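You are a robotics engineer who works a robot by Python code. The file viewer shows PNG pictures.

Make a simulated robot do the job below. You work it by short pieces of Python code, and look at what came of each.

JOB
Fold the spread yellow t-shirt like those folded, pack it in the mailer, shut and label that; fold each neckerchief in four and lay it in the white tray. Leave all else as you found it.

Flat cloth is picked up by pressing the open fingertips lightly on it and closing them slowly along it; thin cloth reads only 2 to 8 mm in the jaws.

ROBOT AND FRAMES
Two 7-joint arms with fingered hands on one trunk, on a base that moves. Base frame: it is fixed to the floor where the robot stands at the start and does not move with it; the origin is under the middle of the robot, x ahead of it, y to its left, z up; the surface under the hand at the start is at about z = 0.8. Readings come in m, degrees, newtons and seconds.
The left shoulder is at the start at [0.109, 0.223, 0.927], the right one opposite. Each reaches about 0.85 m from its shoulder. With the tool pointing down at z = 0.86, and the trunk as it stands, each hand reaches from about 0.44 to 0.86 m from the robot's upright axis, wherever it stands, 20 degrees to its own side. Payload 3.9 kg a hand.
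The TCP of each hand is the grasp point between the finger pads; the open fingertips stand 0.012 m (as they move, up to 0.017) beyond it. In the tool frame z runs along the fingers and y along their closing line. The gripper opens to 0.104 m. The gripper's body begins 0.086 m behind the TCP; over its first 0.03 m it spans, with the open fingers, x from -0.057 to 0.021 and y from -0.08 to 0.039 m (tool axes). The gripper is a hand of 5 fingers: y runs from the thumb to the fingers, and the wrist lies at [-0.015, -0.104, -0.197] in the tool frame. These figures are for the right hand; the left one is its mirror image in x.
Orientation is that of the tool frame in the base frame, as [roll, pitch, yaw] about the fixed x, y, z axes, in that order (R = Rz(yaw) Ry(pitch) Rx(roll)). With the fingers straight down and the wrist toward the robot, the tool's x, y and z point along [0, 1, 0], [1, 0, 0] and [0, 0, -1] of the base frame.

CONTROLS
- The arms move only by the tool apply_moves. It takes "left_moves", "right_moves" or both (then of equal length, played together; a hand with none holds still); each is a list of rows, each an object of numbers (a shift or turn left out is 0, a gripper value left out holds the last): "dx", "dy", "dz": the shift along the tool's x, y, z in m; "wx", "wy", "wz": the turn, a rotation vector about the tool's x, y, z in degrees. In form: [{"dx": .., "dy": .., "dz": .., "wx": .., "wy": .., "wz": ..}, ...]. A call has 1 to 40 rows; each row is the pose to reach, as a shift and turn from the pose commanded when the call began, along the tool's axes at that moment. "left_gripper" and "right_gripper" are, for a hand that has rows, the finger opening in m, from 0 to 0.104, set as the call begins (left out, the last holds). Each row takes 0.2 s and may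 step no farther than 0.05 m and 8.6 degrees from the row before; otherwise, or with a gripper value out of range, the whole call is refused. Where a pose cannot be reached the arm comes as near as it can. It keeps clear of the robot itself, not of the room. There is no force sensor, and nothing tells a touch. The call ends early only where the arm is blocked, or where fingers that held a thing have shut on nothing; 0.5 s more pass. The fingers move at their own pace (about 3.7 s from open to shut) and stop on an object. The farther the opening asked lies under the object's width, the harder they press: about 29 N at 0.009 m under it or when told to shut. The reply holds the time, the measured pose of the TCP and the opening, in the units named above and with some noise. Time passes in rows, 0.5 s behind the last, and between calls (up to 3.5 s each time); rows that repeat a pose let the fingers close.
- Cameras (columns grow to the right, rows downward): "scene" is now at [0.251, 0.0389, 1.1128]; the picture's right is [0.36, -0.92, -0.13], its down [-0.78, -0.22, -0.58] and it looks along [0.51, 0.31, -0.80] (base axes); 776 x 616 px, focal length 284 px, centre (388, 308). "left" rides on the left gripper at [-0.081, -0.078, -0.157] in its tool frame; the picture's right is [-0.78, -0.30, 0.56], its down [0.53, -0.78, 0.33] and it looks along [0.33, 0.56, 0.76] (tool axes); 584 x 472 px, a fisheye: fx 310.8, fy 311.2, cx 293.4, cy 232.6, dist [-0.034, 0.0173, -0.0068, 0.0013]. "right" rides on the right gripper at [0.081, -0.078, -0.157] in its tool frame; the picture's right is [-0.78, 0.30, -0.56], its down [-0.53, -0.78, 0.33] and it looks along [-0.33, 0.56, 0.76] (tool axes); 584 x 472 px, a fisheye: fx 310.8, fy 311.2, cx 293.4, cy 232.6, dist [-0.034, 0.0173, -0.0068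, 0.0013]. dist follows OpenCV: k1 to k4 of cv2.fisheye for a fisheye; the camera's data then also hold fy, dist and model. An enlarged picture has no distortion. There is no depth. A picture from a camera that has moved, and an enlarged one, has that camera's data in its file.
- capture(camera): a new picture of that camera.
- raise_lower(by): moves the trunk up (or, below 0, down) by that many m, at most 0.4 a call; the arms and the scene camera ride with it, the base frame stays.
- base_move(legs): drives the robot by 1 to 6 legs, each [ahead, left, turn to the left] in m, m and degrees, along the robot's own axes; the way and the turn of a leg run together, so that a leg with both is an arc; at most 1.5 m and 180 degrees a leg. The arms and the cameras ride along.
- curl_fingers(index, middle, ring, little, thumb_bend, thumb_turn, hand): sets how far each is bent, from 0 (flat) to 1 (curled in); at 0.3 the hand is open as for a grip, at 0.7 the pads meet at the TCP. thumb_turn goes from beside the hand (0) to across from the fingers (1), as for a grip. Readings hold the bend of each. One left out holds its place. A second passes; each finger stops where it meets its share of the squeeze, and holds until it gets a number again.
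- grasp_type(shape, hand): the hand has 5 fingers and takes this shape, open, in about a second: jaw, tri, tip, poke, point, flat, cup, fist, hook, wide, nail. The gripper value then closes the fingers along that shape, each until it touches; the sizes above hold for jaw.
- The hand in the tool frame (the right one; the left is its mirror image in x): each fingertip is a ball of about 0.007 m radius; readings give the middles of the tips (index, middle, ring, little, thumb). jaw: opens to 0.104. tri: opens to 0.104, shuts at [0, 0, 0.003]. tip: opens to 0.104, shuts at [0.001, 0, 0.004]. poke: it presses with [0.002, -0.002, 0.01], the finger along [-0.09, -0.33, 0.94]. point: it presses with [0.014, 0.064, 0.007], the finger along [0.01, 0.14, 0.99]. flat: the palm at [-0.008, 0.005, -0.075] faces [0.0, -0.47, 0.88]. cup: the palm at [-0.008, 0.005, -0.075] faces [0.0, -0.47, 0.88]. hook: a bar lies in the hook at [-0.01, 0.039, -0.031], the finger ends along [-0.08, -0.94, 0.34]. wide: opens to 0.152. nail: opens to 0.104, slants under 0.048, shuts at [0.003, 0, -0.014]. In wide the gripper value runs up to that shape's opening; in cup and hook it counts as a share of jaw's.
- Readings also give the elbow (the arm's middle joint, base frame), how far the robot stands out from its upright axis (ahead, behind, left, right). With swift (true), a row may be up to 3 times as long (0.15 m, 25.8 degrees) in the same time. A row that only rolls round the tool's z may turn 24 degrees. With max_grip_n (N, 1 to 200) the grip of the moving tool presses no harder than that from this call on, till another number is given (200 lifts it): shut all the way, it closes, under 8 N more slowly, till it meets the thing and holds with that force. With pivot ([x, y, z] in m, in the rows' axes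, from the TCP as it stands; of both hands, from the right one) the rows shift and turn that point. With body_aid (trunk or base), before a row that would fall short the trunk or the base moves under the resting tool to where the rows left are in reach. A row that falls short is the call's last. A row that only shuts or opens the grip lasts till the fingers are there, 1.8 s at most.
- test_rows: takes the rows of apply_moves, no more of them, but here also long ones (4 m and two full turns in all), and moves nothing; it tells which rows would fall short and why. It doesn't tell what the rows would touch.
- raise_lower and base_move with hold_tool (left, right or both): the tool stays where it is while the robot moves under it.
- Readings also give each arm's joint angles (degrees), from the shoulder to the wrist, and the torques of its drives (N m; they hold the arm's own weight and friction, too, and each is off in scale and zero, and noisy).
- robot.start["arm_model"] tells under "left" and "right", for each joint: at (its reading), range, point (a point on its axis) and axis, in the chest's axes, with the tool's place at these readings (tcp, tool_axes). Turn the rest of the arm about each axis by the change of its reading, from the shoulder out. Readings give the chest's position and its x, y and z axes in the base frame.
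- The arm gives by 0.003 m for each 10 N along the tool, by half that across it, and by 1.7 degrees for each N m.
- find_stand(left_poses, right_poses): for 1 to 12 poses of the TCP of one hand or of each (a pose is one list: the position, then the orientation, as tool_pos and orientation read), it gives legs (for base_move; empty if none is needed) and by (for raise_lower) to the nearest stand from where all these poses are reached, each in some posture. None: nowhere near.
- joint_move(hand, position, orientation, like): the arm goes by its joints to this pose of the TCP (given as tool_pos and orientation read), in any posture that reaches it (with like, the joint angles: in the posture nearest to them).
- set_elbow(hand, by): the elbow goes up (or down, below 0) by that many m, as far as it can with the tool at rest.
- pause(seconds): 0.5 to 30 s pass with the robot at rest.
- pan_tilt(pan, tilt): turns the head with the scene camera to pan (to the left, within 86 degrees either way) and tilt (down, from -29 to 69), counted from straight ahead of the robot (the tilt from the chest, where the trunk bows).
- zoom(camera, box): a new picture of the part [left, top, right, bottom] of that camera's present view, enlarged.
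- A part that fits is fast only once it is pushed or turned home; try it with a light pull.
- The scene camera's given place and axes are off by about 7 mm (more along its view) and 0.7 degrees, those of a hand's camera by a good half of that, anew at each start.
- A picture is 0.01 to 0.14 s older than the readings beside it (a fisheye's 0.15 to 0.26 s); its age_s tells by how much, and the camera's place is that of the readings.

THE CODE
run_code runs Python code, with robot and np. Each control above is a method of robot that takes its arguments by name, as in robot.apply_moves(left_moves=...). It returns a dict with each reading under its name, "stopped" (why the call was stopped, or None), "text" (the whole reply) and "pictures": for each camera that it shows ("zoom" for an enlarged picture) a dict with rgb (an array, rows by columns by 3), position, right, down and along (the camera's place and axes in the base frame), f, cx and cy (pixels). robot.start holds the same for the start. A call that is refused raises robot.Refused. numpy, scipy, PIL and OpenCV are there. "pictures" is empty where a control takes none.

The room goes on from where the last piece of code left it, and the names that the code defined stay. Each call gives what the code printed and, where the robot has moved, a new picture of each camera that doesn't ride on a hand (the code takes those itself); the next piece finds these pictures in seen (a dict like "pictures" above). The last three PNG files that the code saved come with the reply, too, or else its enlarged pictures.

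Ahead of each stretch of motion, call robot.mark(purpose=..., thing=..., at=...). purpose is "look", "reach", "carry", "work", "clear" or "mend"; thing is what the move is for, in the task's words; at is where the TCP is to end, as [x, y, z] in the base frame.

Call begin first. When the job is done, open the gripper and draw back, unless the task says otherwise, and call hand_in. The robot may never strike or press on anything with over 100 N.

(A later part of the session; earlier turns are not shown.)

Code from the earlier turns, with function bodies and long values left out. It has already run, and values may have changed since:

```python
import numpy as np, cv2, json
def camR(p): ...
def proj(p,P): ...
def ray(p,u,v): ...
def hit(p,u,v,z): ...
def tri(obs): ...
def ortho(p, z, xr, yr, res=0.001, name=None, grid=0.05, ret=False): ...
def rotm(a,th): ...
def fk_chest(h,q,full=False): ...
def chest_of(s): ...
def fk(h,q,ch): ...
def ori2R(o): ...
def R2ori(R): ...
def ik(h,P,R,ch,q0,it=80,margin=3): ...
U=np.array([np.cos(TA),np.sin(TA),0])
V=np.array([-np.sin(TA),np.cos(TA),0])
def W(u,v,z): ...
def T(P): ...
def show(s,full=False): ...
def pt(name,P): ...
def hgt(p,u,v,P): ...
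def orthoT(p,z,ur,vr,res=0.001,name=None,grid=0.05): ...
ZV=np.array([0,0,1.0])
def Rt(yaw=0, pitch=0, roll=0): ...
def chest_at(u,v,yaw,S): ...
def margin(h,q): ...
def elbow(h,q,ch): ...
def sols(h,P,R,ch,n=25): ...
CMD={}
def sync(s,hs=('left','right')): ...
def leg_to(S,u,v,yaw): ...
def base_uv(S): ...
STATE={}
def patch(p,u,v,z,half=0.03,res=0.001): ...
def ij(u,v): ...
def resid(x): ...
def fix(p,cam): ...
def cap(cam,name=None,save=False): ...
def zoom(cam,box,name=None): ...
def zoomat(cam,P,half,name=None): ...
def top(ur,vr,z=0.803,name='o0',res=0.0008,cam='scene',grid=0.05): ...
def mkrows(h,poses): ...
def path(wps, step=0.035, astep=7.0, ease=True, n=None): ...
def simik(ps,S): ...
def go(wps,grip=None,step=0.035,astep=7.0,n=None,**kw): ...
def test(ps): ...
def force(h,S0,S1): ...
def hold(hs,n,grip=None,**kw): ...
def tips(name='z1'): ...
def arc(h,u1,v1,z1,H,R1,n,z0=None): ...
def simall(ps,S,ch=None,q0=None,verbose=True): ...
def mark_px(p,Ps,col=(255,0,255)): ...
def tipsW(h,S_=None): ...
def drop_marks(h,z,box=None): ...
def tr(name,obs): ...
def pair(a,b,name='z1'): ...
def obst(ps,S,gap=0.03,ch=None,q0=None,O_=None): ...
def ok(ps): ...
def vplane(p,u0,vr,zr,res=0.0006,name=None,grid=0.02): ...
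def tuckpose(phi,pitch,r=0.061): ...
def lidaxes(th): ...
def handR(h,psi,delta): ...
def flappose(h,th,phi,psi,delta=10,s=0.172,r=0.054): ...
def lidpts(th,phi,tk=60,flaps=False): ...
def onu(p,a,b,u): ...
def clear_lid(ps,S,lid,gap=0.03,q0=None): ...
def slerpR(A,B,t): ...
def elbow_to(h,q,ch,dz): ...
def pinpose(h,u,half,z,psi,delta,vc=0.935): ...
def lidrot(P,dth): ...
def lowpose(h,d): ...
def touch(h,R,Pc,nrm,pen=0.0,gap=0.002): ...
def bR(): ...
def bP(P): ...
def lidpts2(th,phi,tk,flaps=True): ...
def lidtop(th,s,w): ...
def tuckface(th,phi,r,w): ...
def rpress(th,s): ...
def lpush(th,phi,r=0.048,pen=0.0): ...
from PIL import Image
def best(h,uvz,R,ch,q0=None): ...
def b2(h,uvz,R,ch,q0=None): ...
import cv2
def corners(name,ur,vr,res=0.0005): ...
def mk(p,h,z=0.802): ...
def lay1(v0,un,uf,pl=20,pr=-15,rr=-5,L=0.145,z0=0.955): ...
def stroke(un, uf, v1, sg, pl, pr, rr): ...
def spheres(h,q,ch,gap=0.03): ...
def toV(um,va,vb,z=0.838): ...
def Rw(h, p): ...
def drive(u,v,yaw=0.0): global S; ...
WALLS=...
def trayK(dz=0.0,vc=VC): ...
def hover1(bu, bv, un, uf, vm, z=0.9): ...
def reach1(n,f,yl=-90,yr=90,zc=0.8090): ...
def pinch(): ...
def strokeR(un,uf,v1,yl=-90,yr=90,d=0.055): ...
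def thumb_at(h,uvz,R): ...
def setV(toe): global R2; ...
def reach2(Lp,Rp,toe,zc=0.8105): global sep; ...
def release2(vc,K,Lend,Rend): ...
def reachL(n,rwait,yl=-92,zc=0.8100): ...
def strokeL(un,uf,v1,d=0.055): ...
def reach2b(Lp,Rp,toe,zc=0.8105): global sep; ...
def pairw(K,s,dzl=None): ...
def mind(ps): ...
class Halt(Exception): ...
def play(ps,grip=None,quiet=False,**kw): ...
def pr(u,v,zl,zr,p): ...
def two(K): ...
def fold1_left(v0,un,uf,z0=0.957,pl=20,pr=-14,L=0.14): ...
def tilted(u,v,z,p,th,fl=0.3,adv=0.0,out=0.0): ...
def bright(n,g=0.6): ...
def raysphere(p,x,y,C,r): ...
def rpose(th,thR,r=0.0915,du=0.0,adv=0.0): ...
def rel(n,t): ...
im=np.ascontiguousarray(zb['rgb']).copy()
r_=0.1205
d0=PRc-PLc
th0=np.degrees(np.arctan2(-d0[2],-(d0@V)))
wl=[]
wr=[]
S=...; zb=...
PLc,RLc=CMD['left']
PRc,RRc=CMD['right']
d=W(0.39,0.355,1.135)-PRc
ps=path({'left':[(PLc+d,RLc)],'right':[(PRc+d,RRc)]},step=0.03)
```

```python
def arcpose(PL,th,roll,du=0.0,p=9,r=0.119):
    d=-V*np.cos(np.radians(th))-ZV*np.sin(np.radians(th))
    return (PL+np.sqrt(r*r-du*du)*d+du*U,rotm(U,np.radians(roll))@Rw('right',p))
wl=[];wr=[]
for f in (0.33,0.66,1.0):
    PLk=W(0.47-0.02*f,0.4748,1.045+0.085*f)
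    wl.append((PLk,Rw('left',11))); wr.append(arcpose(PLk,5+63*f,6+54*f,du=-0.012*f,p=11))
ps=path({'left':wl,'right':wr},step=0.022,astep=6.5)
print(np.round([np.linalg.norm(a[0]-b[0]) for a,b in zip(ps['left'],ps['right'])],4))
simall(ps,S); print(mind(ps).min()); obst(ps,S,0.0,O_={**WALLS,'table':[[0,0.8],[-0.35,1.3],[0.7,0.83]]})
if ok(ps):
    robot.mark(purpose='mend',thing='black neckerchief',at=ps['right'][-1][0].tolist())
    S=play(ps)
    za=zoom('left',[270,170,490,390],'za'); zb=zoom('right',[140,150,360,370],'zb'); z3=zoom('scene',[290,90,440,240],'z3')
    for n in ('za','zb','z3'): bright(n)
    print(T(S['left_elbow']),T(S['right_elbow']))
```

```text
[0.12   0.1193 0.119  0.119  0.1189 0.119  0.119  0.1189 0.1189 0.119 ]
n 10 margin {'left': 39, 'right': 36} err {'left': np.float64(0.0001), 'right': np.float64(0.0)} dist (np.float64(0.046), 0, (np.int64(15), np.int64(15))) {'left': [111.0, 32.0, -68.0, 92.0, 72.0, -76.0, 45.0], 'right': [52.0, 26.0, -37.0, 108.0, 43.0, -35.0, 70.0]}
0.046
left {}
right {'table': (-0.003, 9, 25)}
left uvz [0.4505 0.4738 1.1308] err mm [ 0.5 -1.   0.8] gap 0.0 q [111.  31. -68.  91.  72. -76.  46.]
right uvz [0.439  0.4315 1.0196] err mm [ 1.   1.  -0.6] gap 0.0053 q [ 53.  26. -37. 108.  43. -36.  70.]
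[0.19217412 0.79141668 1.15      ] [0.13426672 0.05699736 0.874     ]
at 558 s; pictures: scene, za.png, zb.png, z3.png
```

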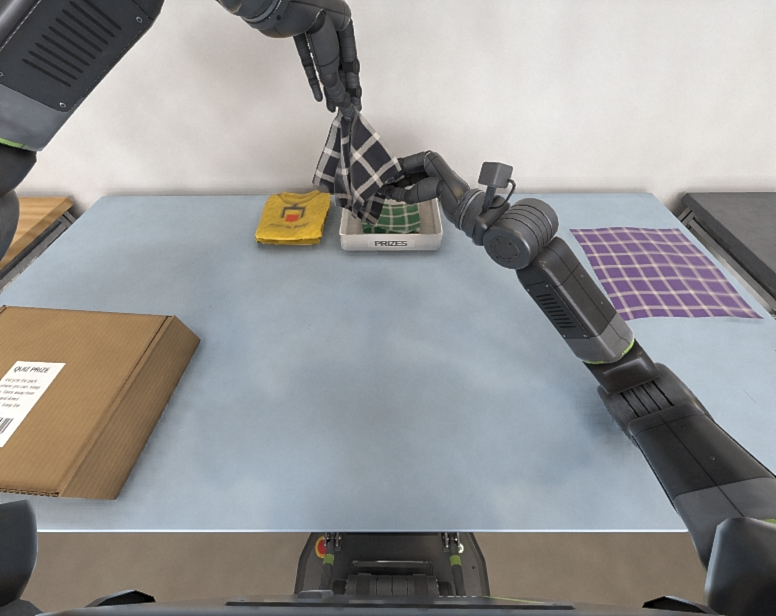

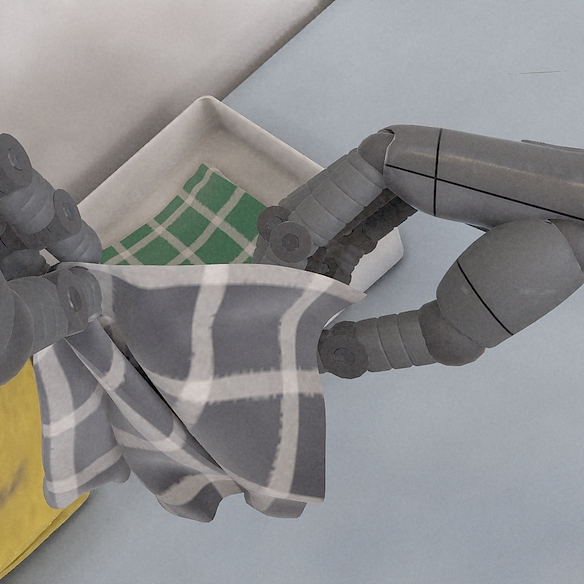

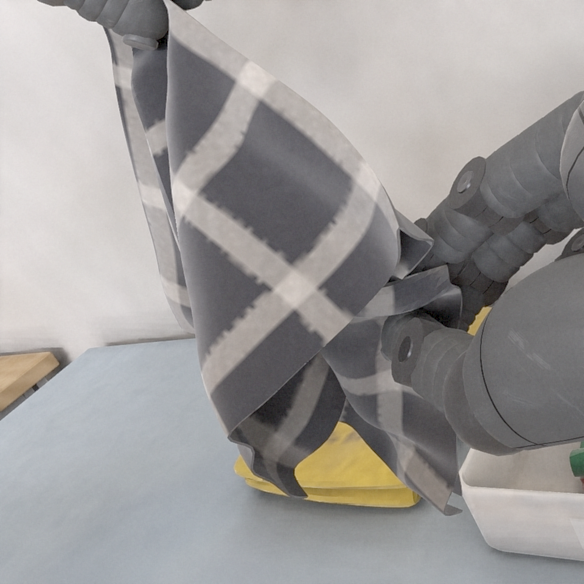

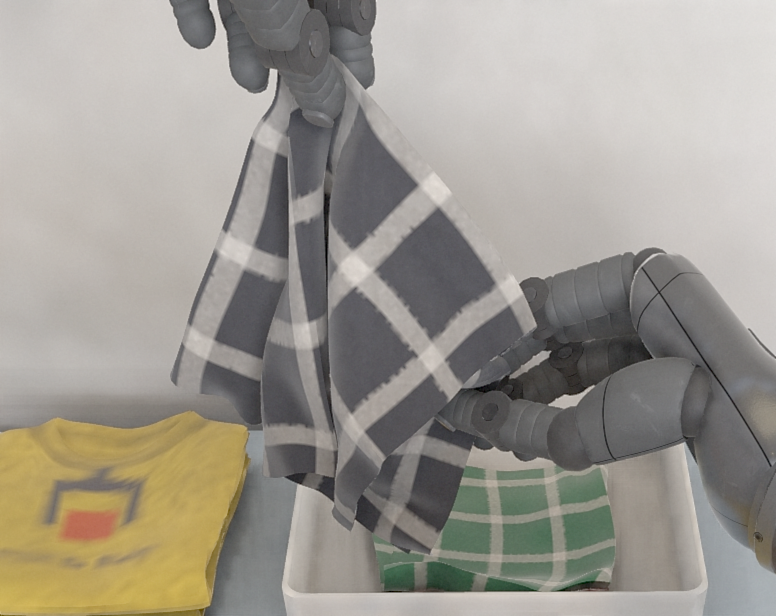

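```python
PL0=CMD['left'][0]; PR=np.array(S['right_tool_pos']); RR=ori2R(S['right_orientation'])
rel('outer end',tr('outer end',[(za,364,295),(zb,398,232),(z3,535,328)]))
zb2=zoom('right',[255,215,335,295],'zb2'); bright('zb2'); z4=zoom('scene',[375,155,425,205],'z4'); bright('z4'); za2=zoom('left',[350,235,430,315],'za2'); bright('za2')
```

```text
outer end [0.4147 0.4039 1.0605] [0.0003 0.0006 0.0007]
    outer end tool [ 0.0337 -0.0058 -0.0431] r 0.1054 angle 44.4
at 558 s; pictures: zb2.png, z4.png, za2.png
```

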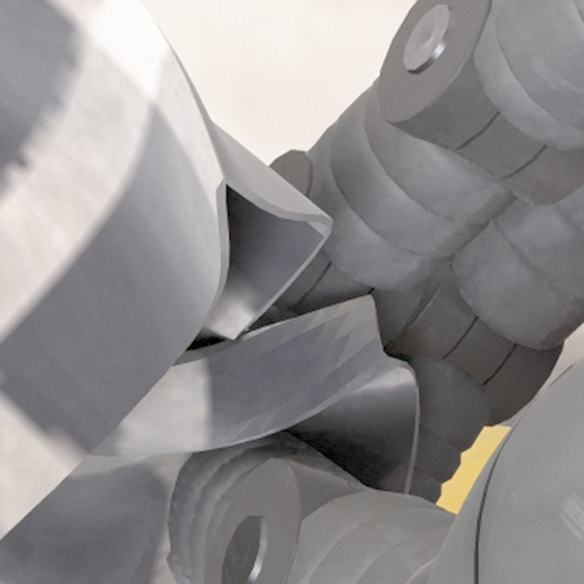

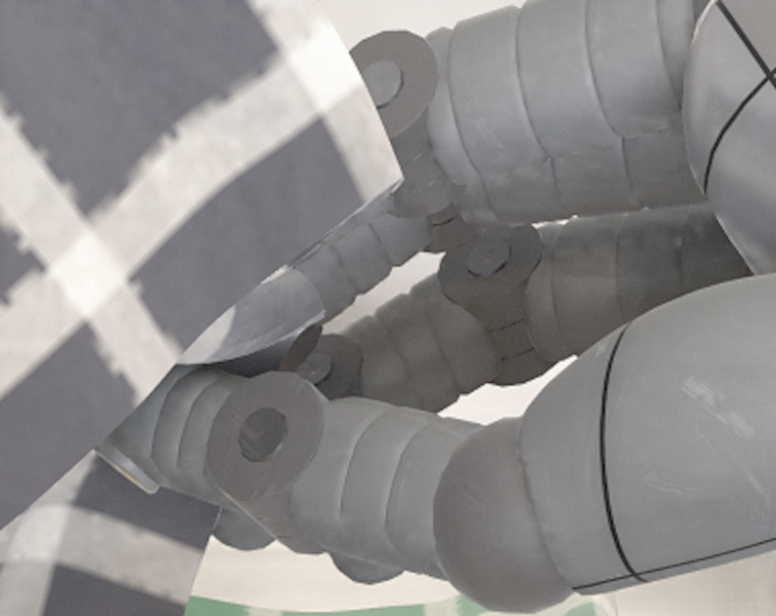

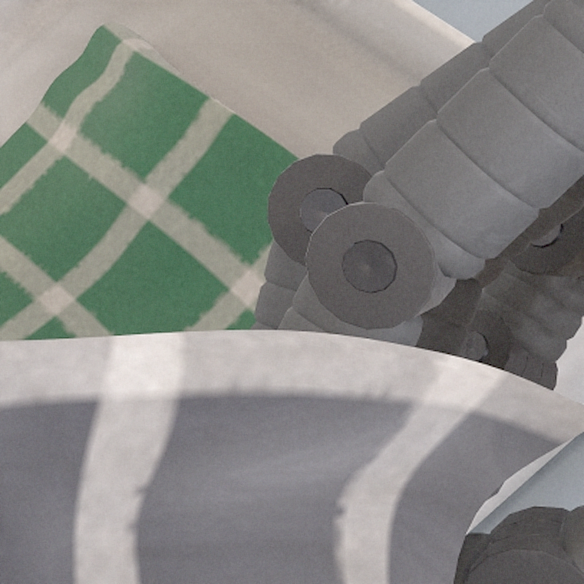

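```python
za=zoom('left',[270,250,410,390],'za'); bright('za'); z3=zoom('scene',[305,120,395,230],'z3'); bright('z3'); zb=zoom('right',[160,190,330,360],'zb'); bright('zb')
def Rh(az,el=0,rl=0):
    # right hand 'handshake': tool z at azimuth az (from +u toward +v), el below the horizon, tool x up
    z=U*np.cos(np.radians(az))+V*np.sin(np.radians(az)); y=np.cross(z,ZV); R=np.array([ZV,y,z]).T
    return rotm(y,-np.radians(el))@R@rotm([0,0,1],np.radians(rl))
print(np.round(Rh(30,20).T@np.array([U,V,ZV]).T,2))
ch=chest_of(S)
for az in (10,25,40,55):
    for el in (0,20,40):
        q,e=ik('right',W(0.41,0.45,1.02),Rh(az,el),ch,[80,40,-80,100,60,0,60],it=300)
        c,r=spheres('right',q,ch); print(az,el,round(margin('right',q)),round(float(e),3),np.round(q),np.round(T(c[25]),2))
```

```text
[[ 0.3   0.17  0.94]
 [ 0.5  -0.87  0.  ]
 [ 0.81  0.47 -0.34]]
10 0 3 0.0 [ 37. -20. -48.  99. -75. -88. 138.] [0.07 0.32 0.82]
10 20 3 0.0 [  51.  -20.  -49.   99.  -56. -109.  122.] [0.13 0.32 0.86]
10 40 3 0.044 [  54.  -20.  -42.   98.  -47. -112.  109.] [0.14 0.31 0.87]
25 0 3 0.0 [ 27. -20. -41. 111. -65. -67. 126.] [0.03 0.31 0.79]
25 20 3 0.0 [ 41. -20. -41. 111. -50. -94. 109.] [0.09 0.31 0.83]
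25 40 3 0.012 [  54.  -20.  -39.  104.  -39. -112.   98.] [0.14 0.31 0.88]
40 0 3 0.0 [ 22. -20. -31. 118. -41. -54. 107.] [0.01 0.31 0.78]
40 20 8 0.0 [ 40. -15. -36. 118. -32. -87.  99.] [0.09 0.29 0.82]
40 40 3 0.0 [  57.  -13.  -38.  111.  -20. -112.   95.] [0.17 0.27 0.88]
55 0 10 0.0 [ 25. -13. -24. 121. -11. -53.  92.] [0.03 0.27 0.78]
55 20 22 0.0 [ 45.  -1. -34. 121.  -6. -84. 100.] [0.13 0.21 0.82]
55 40 11 0.0 [  65.    4.  -42.  114.    9. -104.  103.] [0.2  0.18 0.91]
at 558 s; pictures: za.png, z3.png, zb.png
```

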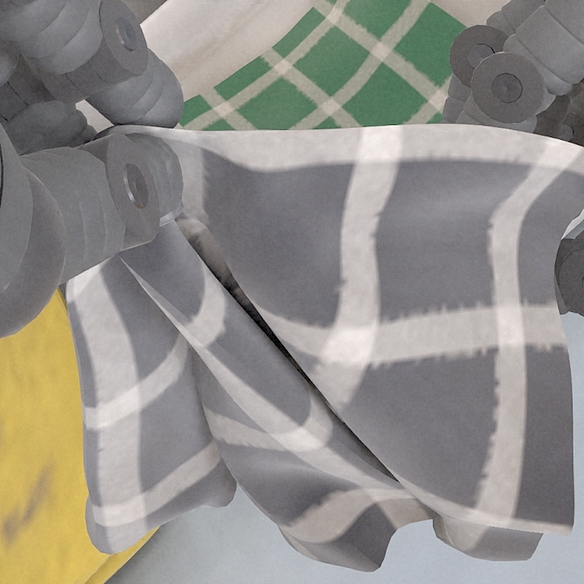

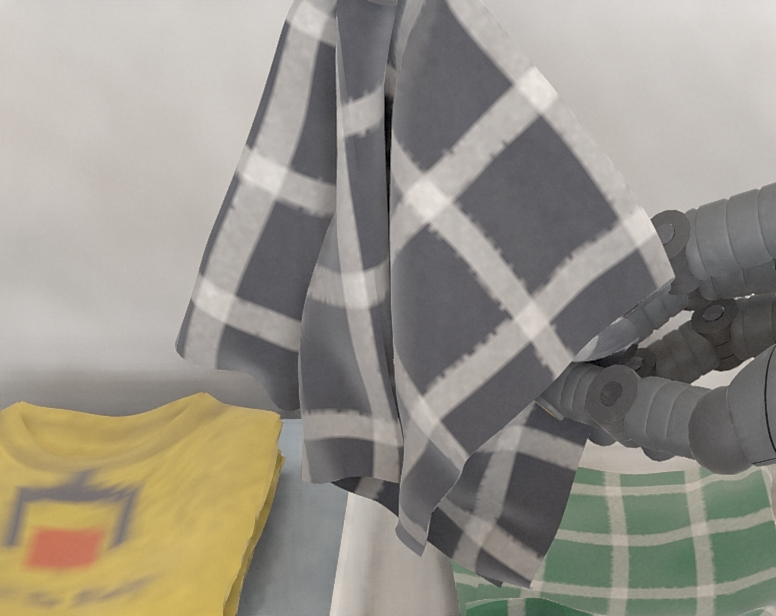

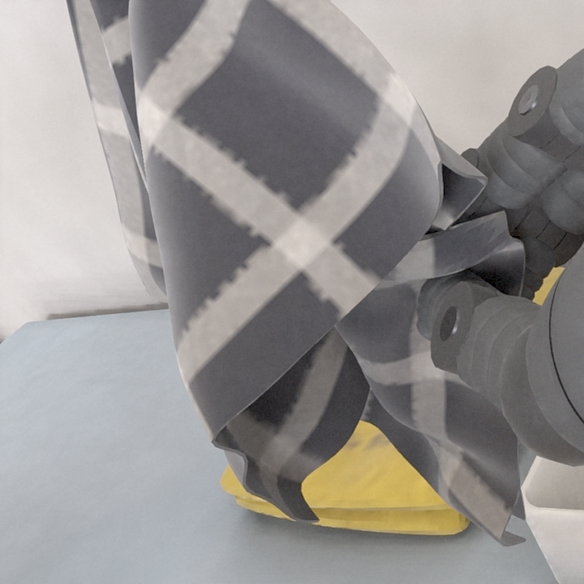

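```python
def elbowz(ps,h):
    ch=chest_of(S); q=np.array(S[h+'_joint angles']); out=[]
    for P,R in ps[h]:
        q,e=ik(h,P,R,ch,q); c,r=spheres(h,q,ch); out.append(round(float(c[25][2]),3))
    return out
P0,R0_=CMD['right']
Rb=rotm(U,np.radians(40))@Rt(0,8,11)
Bp=W(0.425,0.408,1.074)
ps=path({'right':[(P0+R0_@np.array([-0.004,0,-0.035]),rotm(U,np.radians(-6))@R0_),(Bp-0.04*Rb[:,2],Rb)]},step=0.018)
ps={'right':[CMD['right']]*2+ps['right']}
print(elbowz(ps,'right')); simall(ps,S); print(np.round(T(ps['right'][-1][0]),3))
if ok(ps) and min(elbowz(ps,'right'))>0.868:
    robot.mark(purpose='mend',thing='black neckerchief',at=ps['right'][-1][0].tolist())
    S=play(ps,{'right':0.032})
    za=zoom('left',[270,170,490,390],'za'); zb=zoom('right',[140,170,360,390],'zb'); z3=zoom('scene',[290,90,440,240],'z3')
    for n in ('za','zb','z3'): bright(n)
    print(T(S['right_elbow']))
```

```text
[0.871, 0.871, 0.877, 0.89, 0.901, 0.915, 0.932, 0.954, 0.979, 0.991]
n 10 margin {'right': 31} err {'right': np.float64(0.0002)} dist (np.float64(0.072), 9, (np.int64(0), np.int64(0))) {'right': [78.0, 31.0, -38.0, 109.0, 58.0, -74.0, 81.0]}
[0.42  0.377 1.099]
right uvz [0.4199 0.3781 1.099 ] err mm [0.4 1.  0.1] gap 0.0332 q [ 78.  32. -38. 109.  58. -74.  81.]
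[0.18575503 0.02917735 0.995     ]
at 561 s; pictures: scene, za.png, zb.png, z3.png
```

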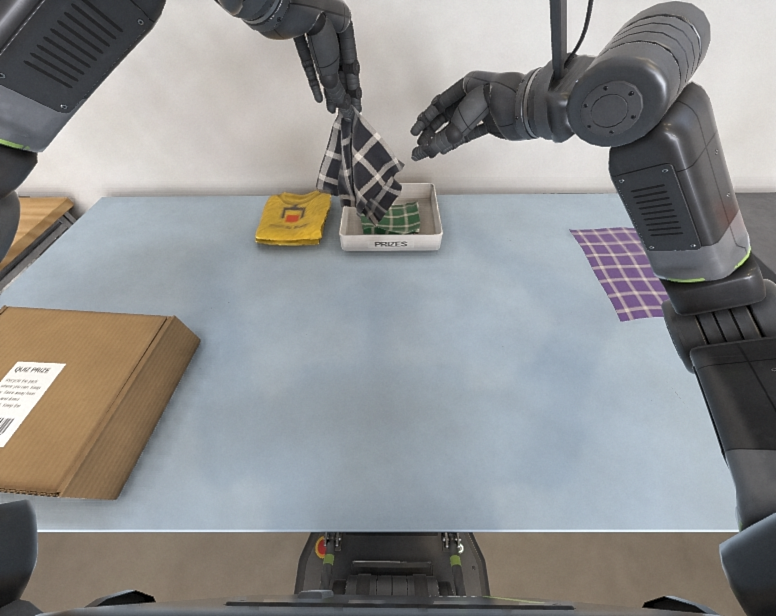

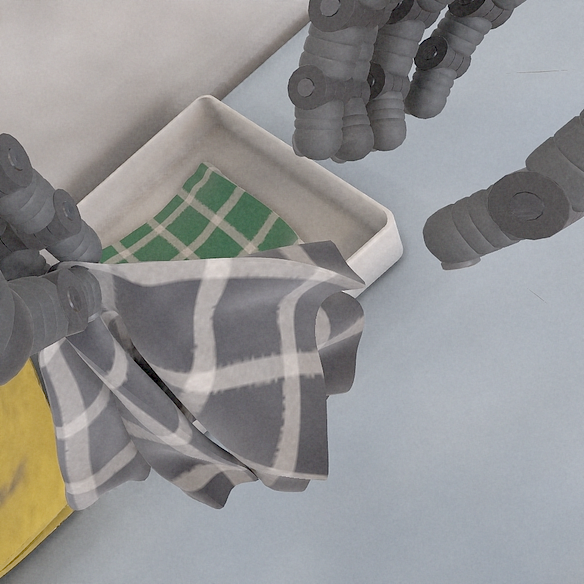

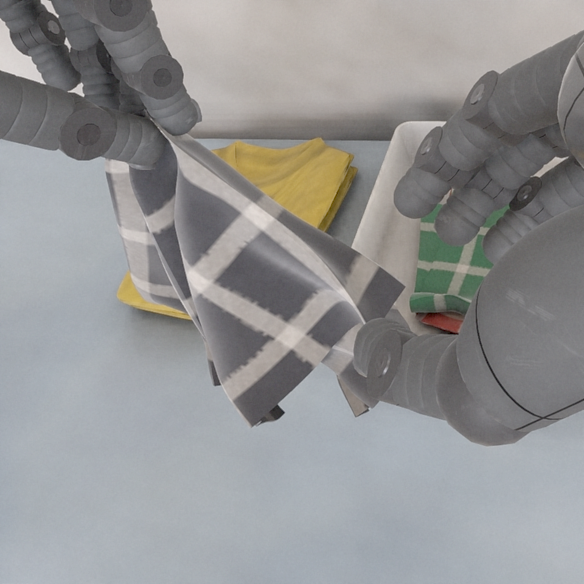

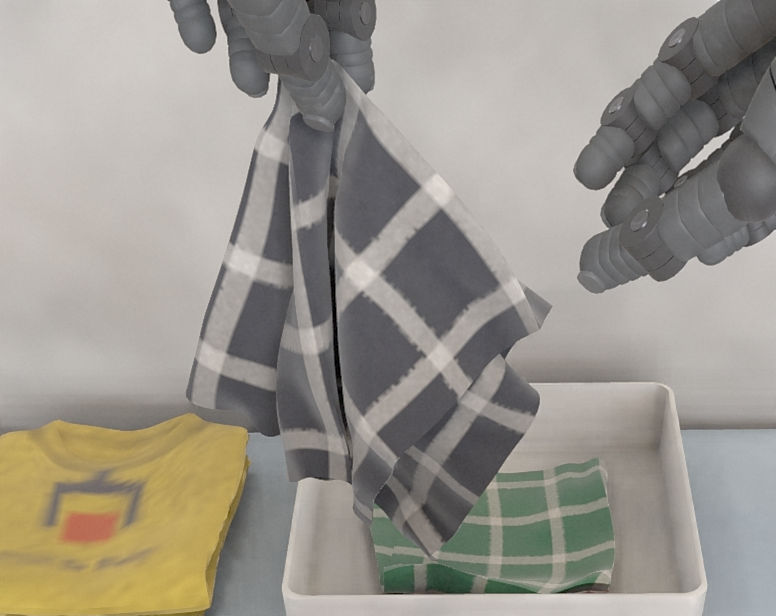

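```python
PL0=CMD['left'][0]; PR=np.array(S['right_tool_pos']); RR=ori2R(S['right_orientation'])
rel('outer crease end',tr('outer end',[(za,364,287),(z3,538,330)]))
rel('outer far kink',tr('outer kink',[(za,333,241),(zb,405,287),(z3,552,305)]))
rel('inner apex',tr('inner apex',[(za,362,316),(z3,540,400)]))
za2=zoom('left',[355,240,435,335],'za2'); bright('za2'); z4=zoom('scene',[365,140,420,215],'z4'); bright('z4'); zb2=zoom('right',[230,245,320,335],'zb2'); bright('zb2')
```

```text
outer end [0.4163 0.4019 1.0595] [0.0001 0.0001]
    outer crease end tool [-0.0154 -0.0099  0.0425] r 0.1068 angle 44.1
outer kink [0.4369 0.3962 1.0586] [0.001  0.0013 0.0007]
    outer far kink tool [-0.0203  0.0109  0.0414] r 0.107 angle 42.2
inner apex [0.4231 0.4018 1.0284] [0.0016 0.0016]
    inner apex tool [-0.0397 -0.0065  0.0627] r 0.128 angle 54.3
at 561 s; pictures: za2.png, z4.png, zb2.png
```

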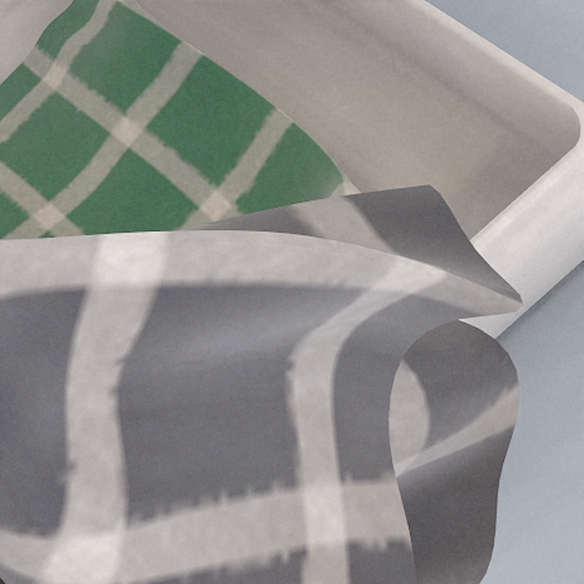

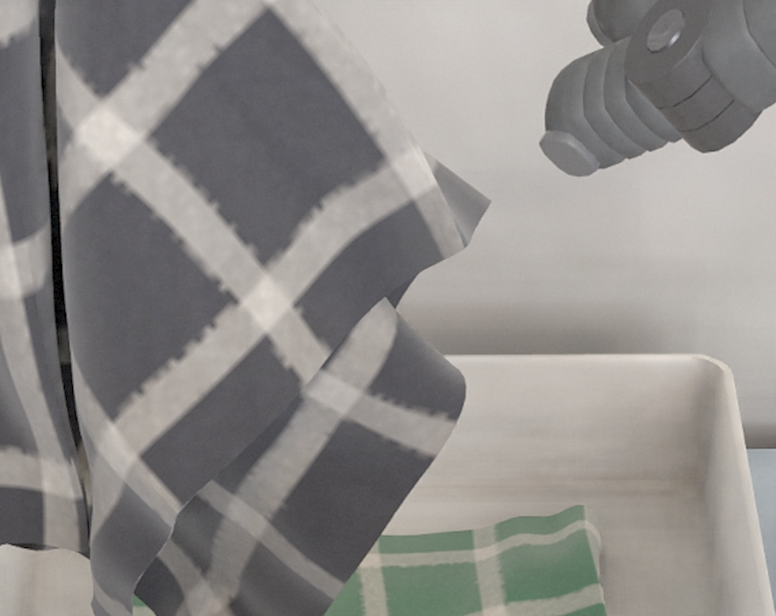

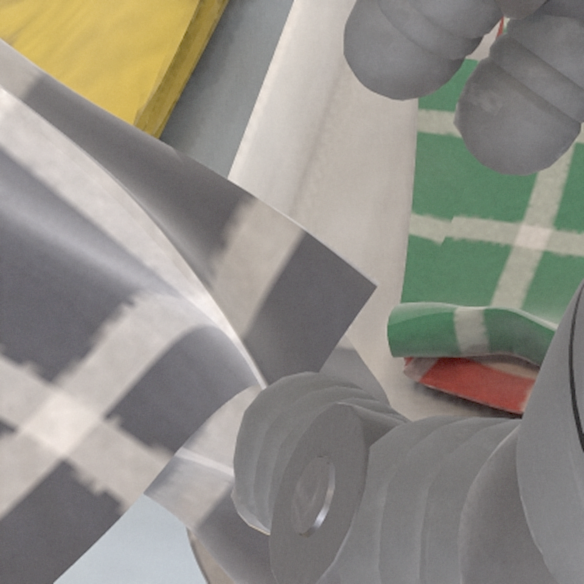

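```python
rel('outer near stripe at hem',tr('o3',[(za,322,362),(zb,330,360),(z3,468,392)]))
M=W(0.4265,0.399,1.059); I_=W(0.433,0.402,1.027); e=(PL0+0.004*ZV-M); e/=np.linalg.norm(e)
n=I_-M; n-=e*(n@e); n/=np.linalg.norm(n); Rg=np.array([e,np.cross(n,e),n]).T
Rg2=Rg@rotm([0,1,0],np.radians(7))
Pg=M+e*0.020+n*0.034
print(np.round(T(Pg),4),np.linalg.norm(Pg-PL0),np.round(Rg2.T@np.array([U,V,ZV]).T,2))
for nm,t in (('B',(0.4163,0.4019,1.0595)),('kink',(0.4369,0.3962,1.0586)),('inner',(0.4231,0.4018,1.0284))): print(nm,np.round(Rg2.T@(W(*t)-Pg),4))
ps=path({'right':[(Pg-0.040*n,Rg2),(Pg,Rg2)]},step=0.012,astep=5)
ps={'right':[CMD['right']]*1+ps['right']}
print(elbowz(ps,'right')); simall(ps,S); print(ok(ps))
```

```text
o3 [0.4178 0.427  1.0353] [0.0007 0.0007 0.0003]
    outer near stripe at hem tool [-0.0182 -0.0131  0.0771] r 0.1108 angle 63.2
[0.444  0.4328 1.0485] 0.09188730421280095 [[ 0.17  0.62  0.77]
 [ 0.9  -0.42  0.14]
 [ 0.41  0.67 -0.62]]
B [-0.0152 -0.0103 -0.0388]
kink [-0.016   0.0104 -0.0335]
inner [-0.0381 -0.0086 -0.0166]
[0.993, 0.993, 0.992, 0.992, 0.992, 0.991, 0.988, 0.984, 0.979, 0.977]
n 10 margin {'right': 27} err {'right': np.float64(0.0002)} dist (np.float64(0.023), 6, (np.int64(15), np.int64(15))) {'right': [78.0, 20.0, -52.0, 111.0, 26.0, -84.0, 106.0]}
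True
at 561 s; pictures: scene
```

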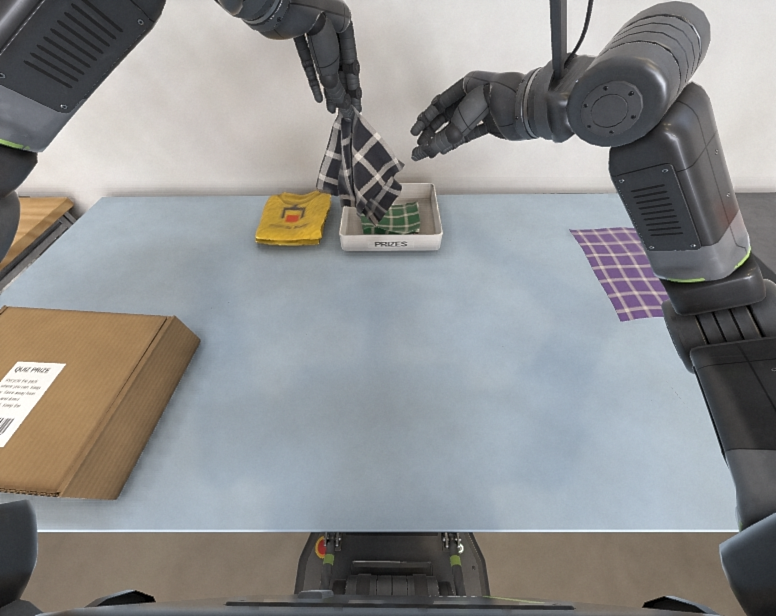

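```python
E=W(0.446,0.403,1.026); e=(PL0+0.004*ZV-E); e/=np.linalg.norm(e)
n=-0.22*U+0.82*V-0.55*ZV; n-=e*(n@e); n/=np.linalg.norm(n); Rg=np.array([e,np.cross(n,e),n]).T
Pg=E+e*0.006+n*0.012-Rg[:,1]*0.006
print(np.round(T(Pg),4),np.linalg.norm(Pg-PL0),np.round(Rg.T@np.array([U,V,ZV]).T,2))
ps=path({'right':[(Pg-0.034*n-0.006*e,Rg)]},step=0.016,astep=5)
print(elbowz(ps,'right')); simall(ps,S); print([np.round(T(p_[0]),3).tolist() for p_ in ps['right']])
if ok(ps) and min(elbowz(ps,'right'))>0.90:
    robot.mark(purpose='mend',thing='black neckerchief',at=ps['right'][-1][0].tolist())
    zbA=zb2
    S=play(ps,{'right':0.04})
    za=zoom('left',[330,210,470,350],'za'); zb=zoom('right',[200,205,350,355],'zb'); z3=zoom('scene',[355,130,445,220],'z3')
    for n_ in ('za','zb','z3'): bright(n_)
    print(T(S['right_elbow']))
```

```text
[0.4377 0.4151 1.0254] 0.1210033813802723 [[ 0.03  0.55  0.83]
 [ 0.98  0.16 -0.15]
 [-0.22  0.82 -0.53]]
[0.989, 0.984, 0.979, 0.974, 0.971, 0.969]
n 6 margin {'right': 37} err {'right': np.float64(0.0003)} dist (np.float64(0.072), 0, (np.int64(0), np.int64(0))) {'right': [74.0, 28.0, -37.0, 89.0, 80.0, -71.0, 60.0]}
[[0.422, 0.378, 1.092], [0.427, 0.379, 1.08], [0.432, 0.381, 1.068], [0.438, 0.382, 1.056], [0.443, 0.383, 1.044], [0.445, 0.384, 1.039]]
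right uvz [0.4453 0.3848 1.039 ] err mm [0.4 0.7 0.4] gap 0.04 q [ 74.  27. -36.  89.  80. -72.  60.]
[0.18896886 0.05094134 0.97      ]
at 563 s; pictures: scene, za.png, zb.png, z3.png
```

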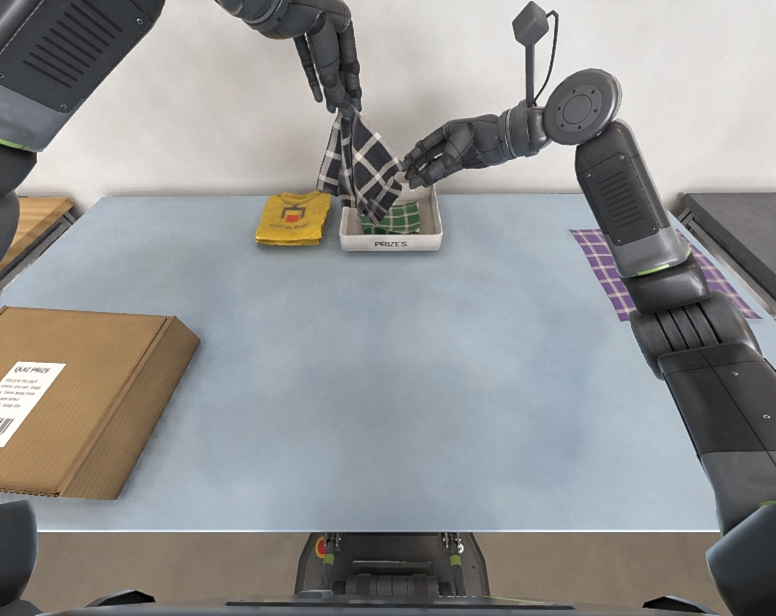

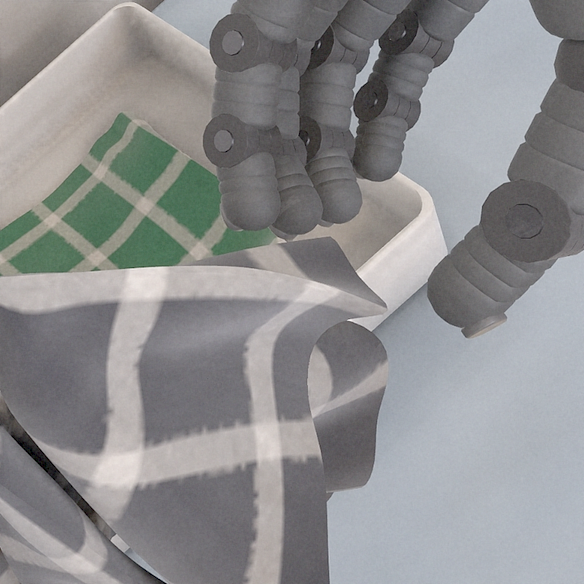

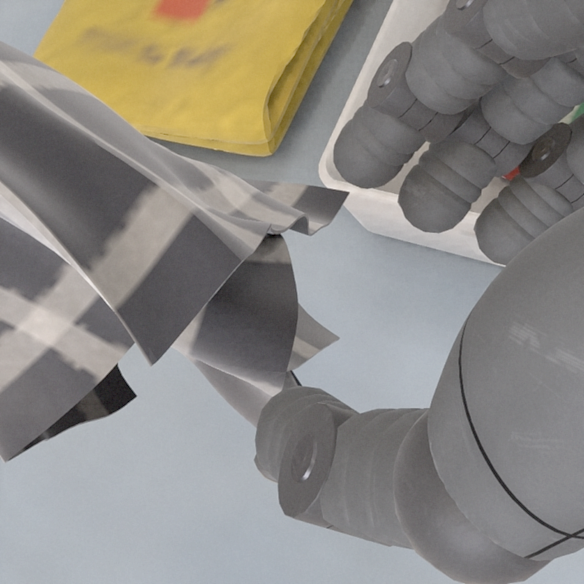

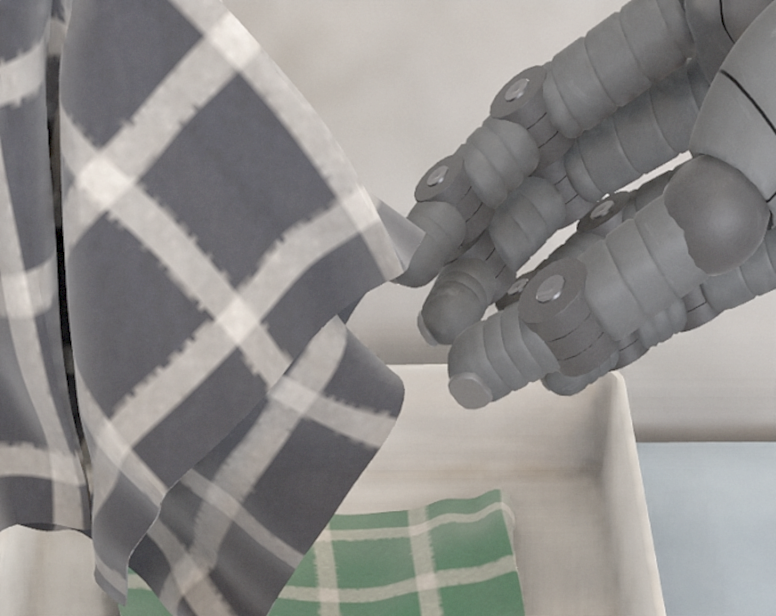

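```python
PR=np.array(S['right_tool_pos']); RR=ori2R(S['right_orientation'])
s3=tr('inner 3rd stripe',[(za,387,375),(zb,284,384),(z3,388,432)]); rel('inner 3rd',s3)
rel('B',tr('B',[(za,387,309),(zb,152,365),(z3,401,276)]))
rel('kink',tr('kink',[(za,331,237),(zb,243,262),(z3,424,236)]))
for r in (0.030,0.035,0.038):
    for s_ in raysphere(zb,281,243,W(*s3),r) or []: rel('mid %.3f'%r,s_)
zb2=zoom('right',[245,245,305,315],'zb2'); bright('zb2')
```

```text
inner 3rd stripe [0.4251 0.4036 1.0185] [0.0014 0.0019 0.0006]
    inner 3rd tool [-0.0071 -0.0136  0.0308] r 0.1346 angle 57.4
B [0.4162 0.4018 1.0608] [0.0007 0.0012 0.001 ]
    B tool [ 0.0266 -0.0289  0.0084] r 0.1061 angle 43.5
kink [0.4373 0.3962 1.0584] [0.0006 0.0011 0.0008]
    kink tool [ 0.0222 -0.0088  0.0006] r 0.1071 angle 42.4
    mid 0.030 tool [0.0106 0.0076 0.0189] r 0.1154 angle 54.2
    mid 0.030 tool [0.0058 0.0135 0.0307] r 0.1206 angle 60.4
    mid 0.035 tool [0.0148 0.0024 0.0085] r 0.1121 angle 48.4
    mid 0.035 tool [0.0017 0.0187 0.041 ] r 0.1262 angle 65.3
    mid 0.038 tool [0.0165 0.0002 0.0043] r 0.1111 angle 45.9
    mid 0.038 tool [-0.0001  0.0209  0.0452] r 0.1288 angle 67.2
at 563 s; pictures: zb2.png
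```

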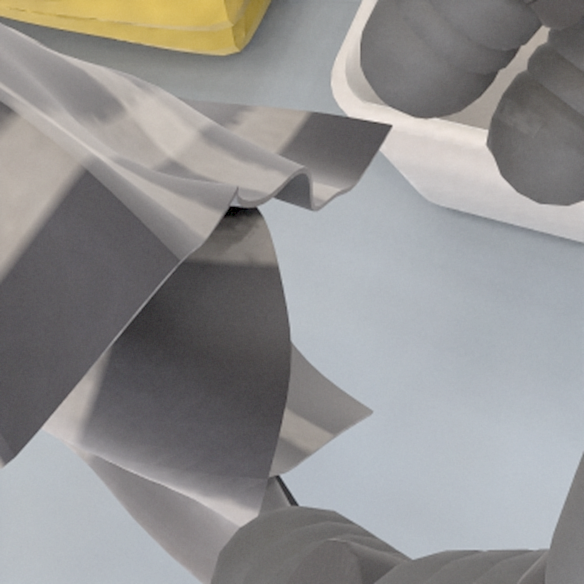

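```python
M=W(0.4268,0.399,1.0595); e=(PL0+0.004*ZV-M); e/=np.linalg.norm(e)
yv=0.96*U-0.26*V-0.06*ZV; yv-=e*(yv@e); yv/=np.linalg.norm(yv); n=np.cross(e,yv)
Rg=np.array([e,yv,n]).T@rotm([0,1,0],np.radians(6))
Pg=M+e*0.021+n*0.013
print(np.round(T(Pg),4),np.linalg.norm(Pg-PL0),np.round(Rg.T@np.array([U,V,ZV]).T,2))
ps=path({'right':[(M+e*0.004-n*0.028,Rg),(Pg-0.015*n,Rg),(Pg,Rg)]},step=0.016,astep=6)
print(elbowz(ps,'right')); simall(ps,S); print([np.round(T(p_[0]),3).tolist() for p_ in ps['right']])
if ok(ps) and min(elbowz(ps,'right'))>0.90:
    robot.mark(purpose='mend',thing='black neckerchief',at=ps['right'][-1][0].tolist())
    S=play(ps)
    zb=zoom('right',[200,205,350,355],'zb'); bright('zb'); za=zoom('left',[300,200,450,350],'za'); bright('za')
```

```text
[0.4331 0.4224 1.0644] 0.0856422988040297 [[ 0.2   0.62  0.76]
 [ 0.97 -0.25 -0.05]
 [ 0.16  0.74 -0.65]]
[0.973, 0.983, 0.992, 1.001, 1.008, 1.009, 1.009, 1.006, 1.003]
n 9 margin {'right': 33} err {'right': np.float64(0.0003)} dist (np.float64(0.036), 8, (np.int64(15), np.int64(15))) {'right': [82.0, 24.0, -47.0, 106.0, 49.0, -81.0, 97.0]}
[[0.44, 0.384, 1.048], [0.433, 0.383, 1.062], [0.428, 0.383, 1.073], [0.425, 0.383, 1.08], [0.424, 0.383, 1.083], [0.426, 0.39, 1.081], [0.43, 0.407, 1.077], [0.432, 0.418, 1.07], [0.433, 0.422, 1.064]]
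right uvz [0.4337 0.423  1.0641] err mm [ 0.7  0.6 -0.3] gap 0.04 q [ 82.  24. -47. 106.  49. -81.  97.]
at 566 s; pictures: scene, zb.png, za.png
```

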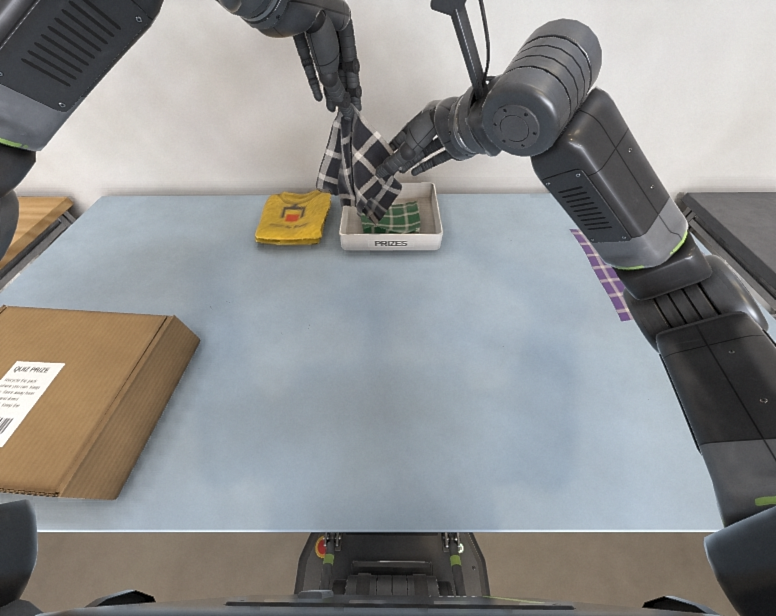

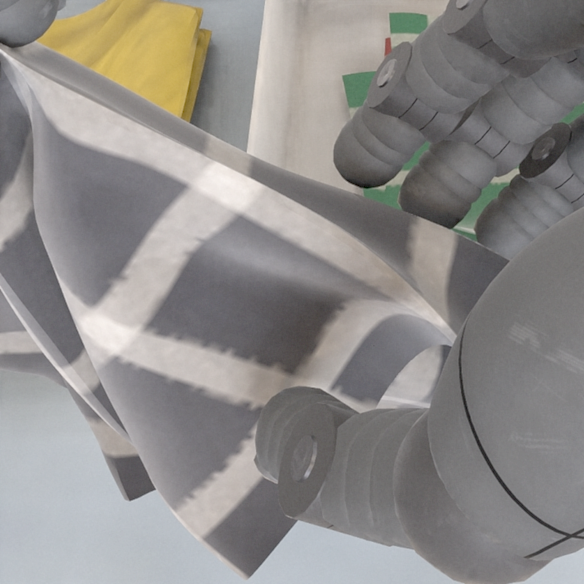

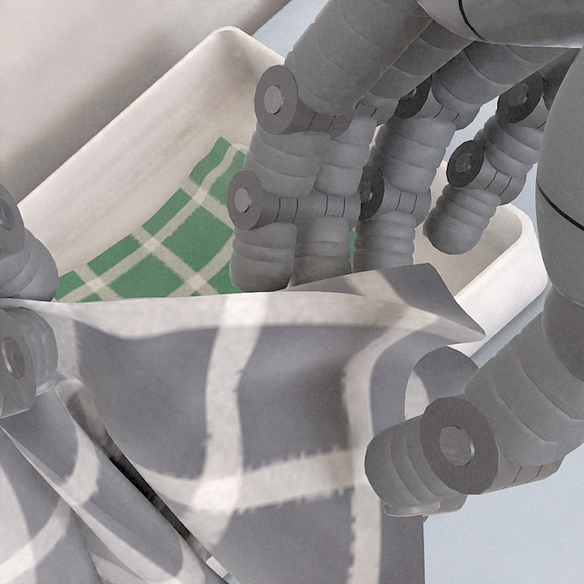

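```python
robot.mark(purpose='mend',thing='black neckerchief',at=CMD['right'][0].tolist())
S=hold(['right'],1,{'right':0.0},max_grip_n=12)
zb=zoom('right',[200,205,350,355],'zb'); bright('zb'); za=zoom('left',[300,200,450,350],'za'); bright('za'); print(S['right_fingertips'])
```

```text
right uvz [0.4336 0.423  1.0642] err mm [ 0.6  0.6 -0.2] gap 0.0 q [ 82.  24. -47. 106.  49. -81.  97.]
[[0.0057, 0.0042, 0.0045], [-0.0107, 0.0002, 0.0036], [-0.0278, 0.0003, 0.0005], [-0.0416, 0.0016, -0.0116], [0.0005, -0.0112, 0.0041]]
at 569 s; pictures: scene, zb.png, za.png
```

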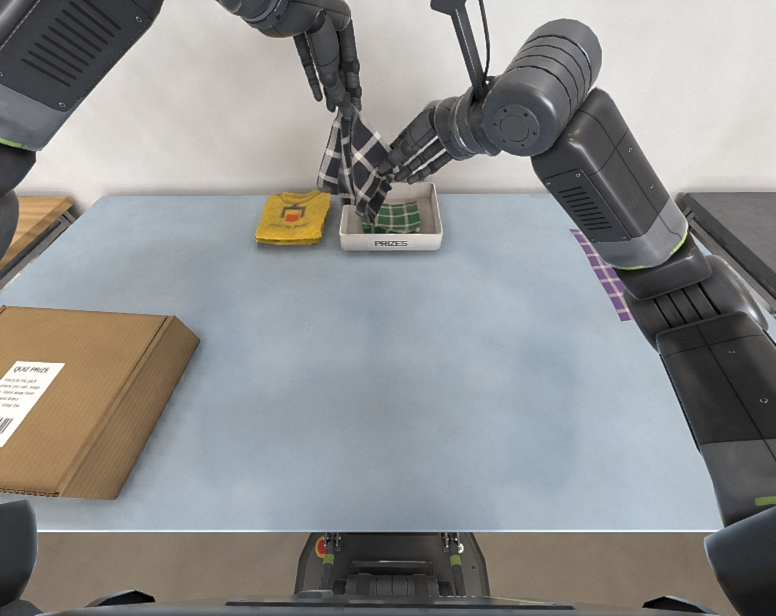

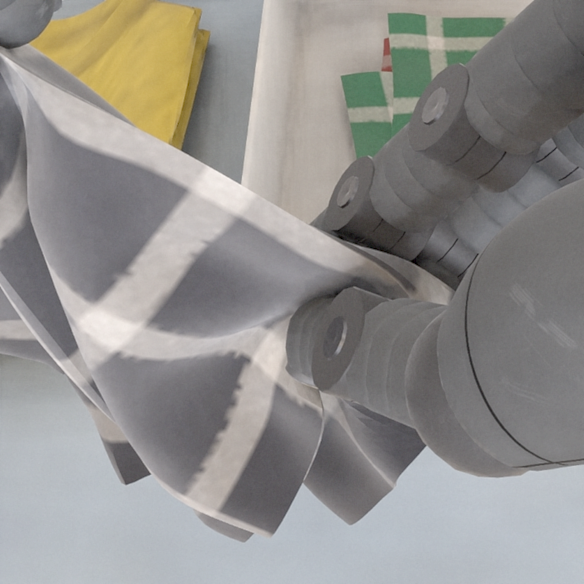

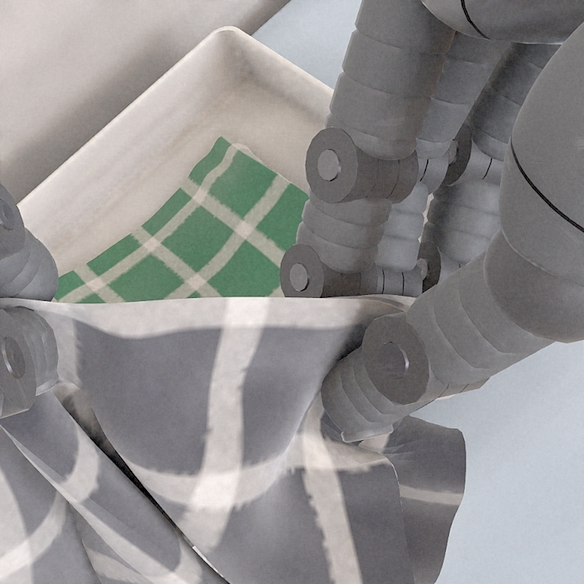

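```python
print(T(S['left_elbow']),T(S['right_elbow']))
robot.mark(purpose='mend',thing='black neckerchief',at=W(0.412,0.14,1.064).tolist())
drive(-0.157,0.13)
PLc,RLc=CMD['left']; PRc,RRc=CMD['right']
ps=path({'left':[(PLc+np.array(W(-0.01,0.035,0.02)-W(0,0,0)),RLc),(W(0.36,0.32,1.10),Rt(-45,5,-8)),(W(0.29,0.36,0.99),Rt(-70,0,-4))],
         'right':[(PRc+np.array(W(-0.01,-0.01,0.03)-W(0,0,0)),RRc),(W(0.37,0.11,1.125),Rt(45,8,22)),(W(0.33,0.11,1.125),Rt(70,8,8))]},step=0.03,astep=6.5)
ps={h:[CMD[h]]*2+ps[h] for h in ps}
simall(ps,S); print(mind(ps)); print(elbowz(ps,'right')); print(elbowz(ps,'left')); obst(ps,S,0.03,O_=WALLS); print(ok(ps))
```

```text
[0.19217412 0.79141668 1.15      ] [0.20885423 0.06923265 1.005     ]
None [-0.161  0.134  0.   ] 0.0 571.3
left [0.4283 0.1911 1.1305] 0.0
right [0.4121 0.1402 1.0644] 0.0
n 19 margin {'left': 31, 'right': 22} err {'left': np.float64(0.0), 'right': np.float64(0.0001)} dist (np.float64(0.036), 1, (np.int64(15), np.int64(15))) {'left': [89.0, 62.0, -58.0, 104.0, 112.0, -83.0, -24.0], 'right': [97.0, 20.0, -42.0, 84.0, 95.0, -93.0, -2.0]}
[0.036 0.036 0.052 0.077 0.095 0.103 0.11  0.117 0.123 0.129 0.135 0.142
 0.147 0.152 0.157 0.166 0.172 0.182 0.188]
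[1.003, 1.003, 1.012, 1.022, 1.026, 1.031, 1.036, 1.041, 1.046, 1.051, 1.056, 1.062, 1.068, 1.073, 1.075, 1.077, 1.078, 1.08, 1.081]
[1.149, 1.149, 1.151, 1.152, 1.148, 1.144, 1.14, 1.136, 1.132, 1.127, 1.123, 1.118, 1.112, 1.107, 1.099, 1.087, 1.075, 1.064, 1.06]
left {}
right {}
True
at 572 s; pictures: scene
```

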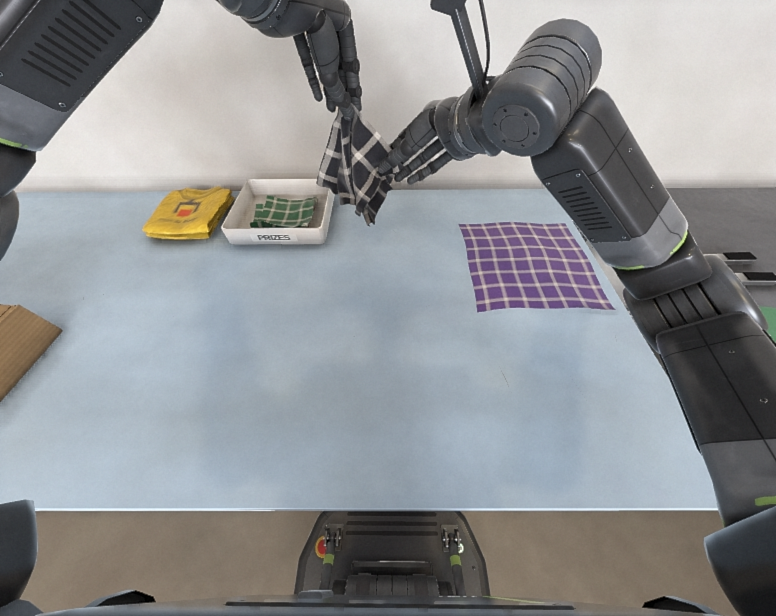

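```python
ps={h:[CMD[h]]+ps[h] for h in ps}
robot.mark(purpose='mend',thing='black neckerchief',at=ps['right'][-1][0].tolist())
S=play(ps,{'left':0.045})
a=cap('left','hl'); b=cap('right','hr'); pair(a,b,'z2'); bright('z2',0.75); z3=zoom('scene',[290,110,510,390],'z3'); bright('z3',0.75)
```

```text
left uvz [0.29   0.3615 0.9901] err mm [0.  1.5 0.1] gap 0.045 q [ 89.  62. -58. 104. 112. -83. -24.]
right uvz [0.33   0.112  1.1249] err mm [ 0.   2.  -0.1] gap 0.0 q [ 96.  20. -41.  85.  95. -94.  -2.]
at 579 s; pictures: scene, z2.png, z3.png
```

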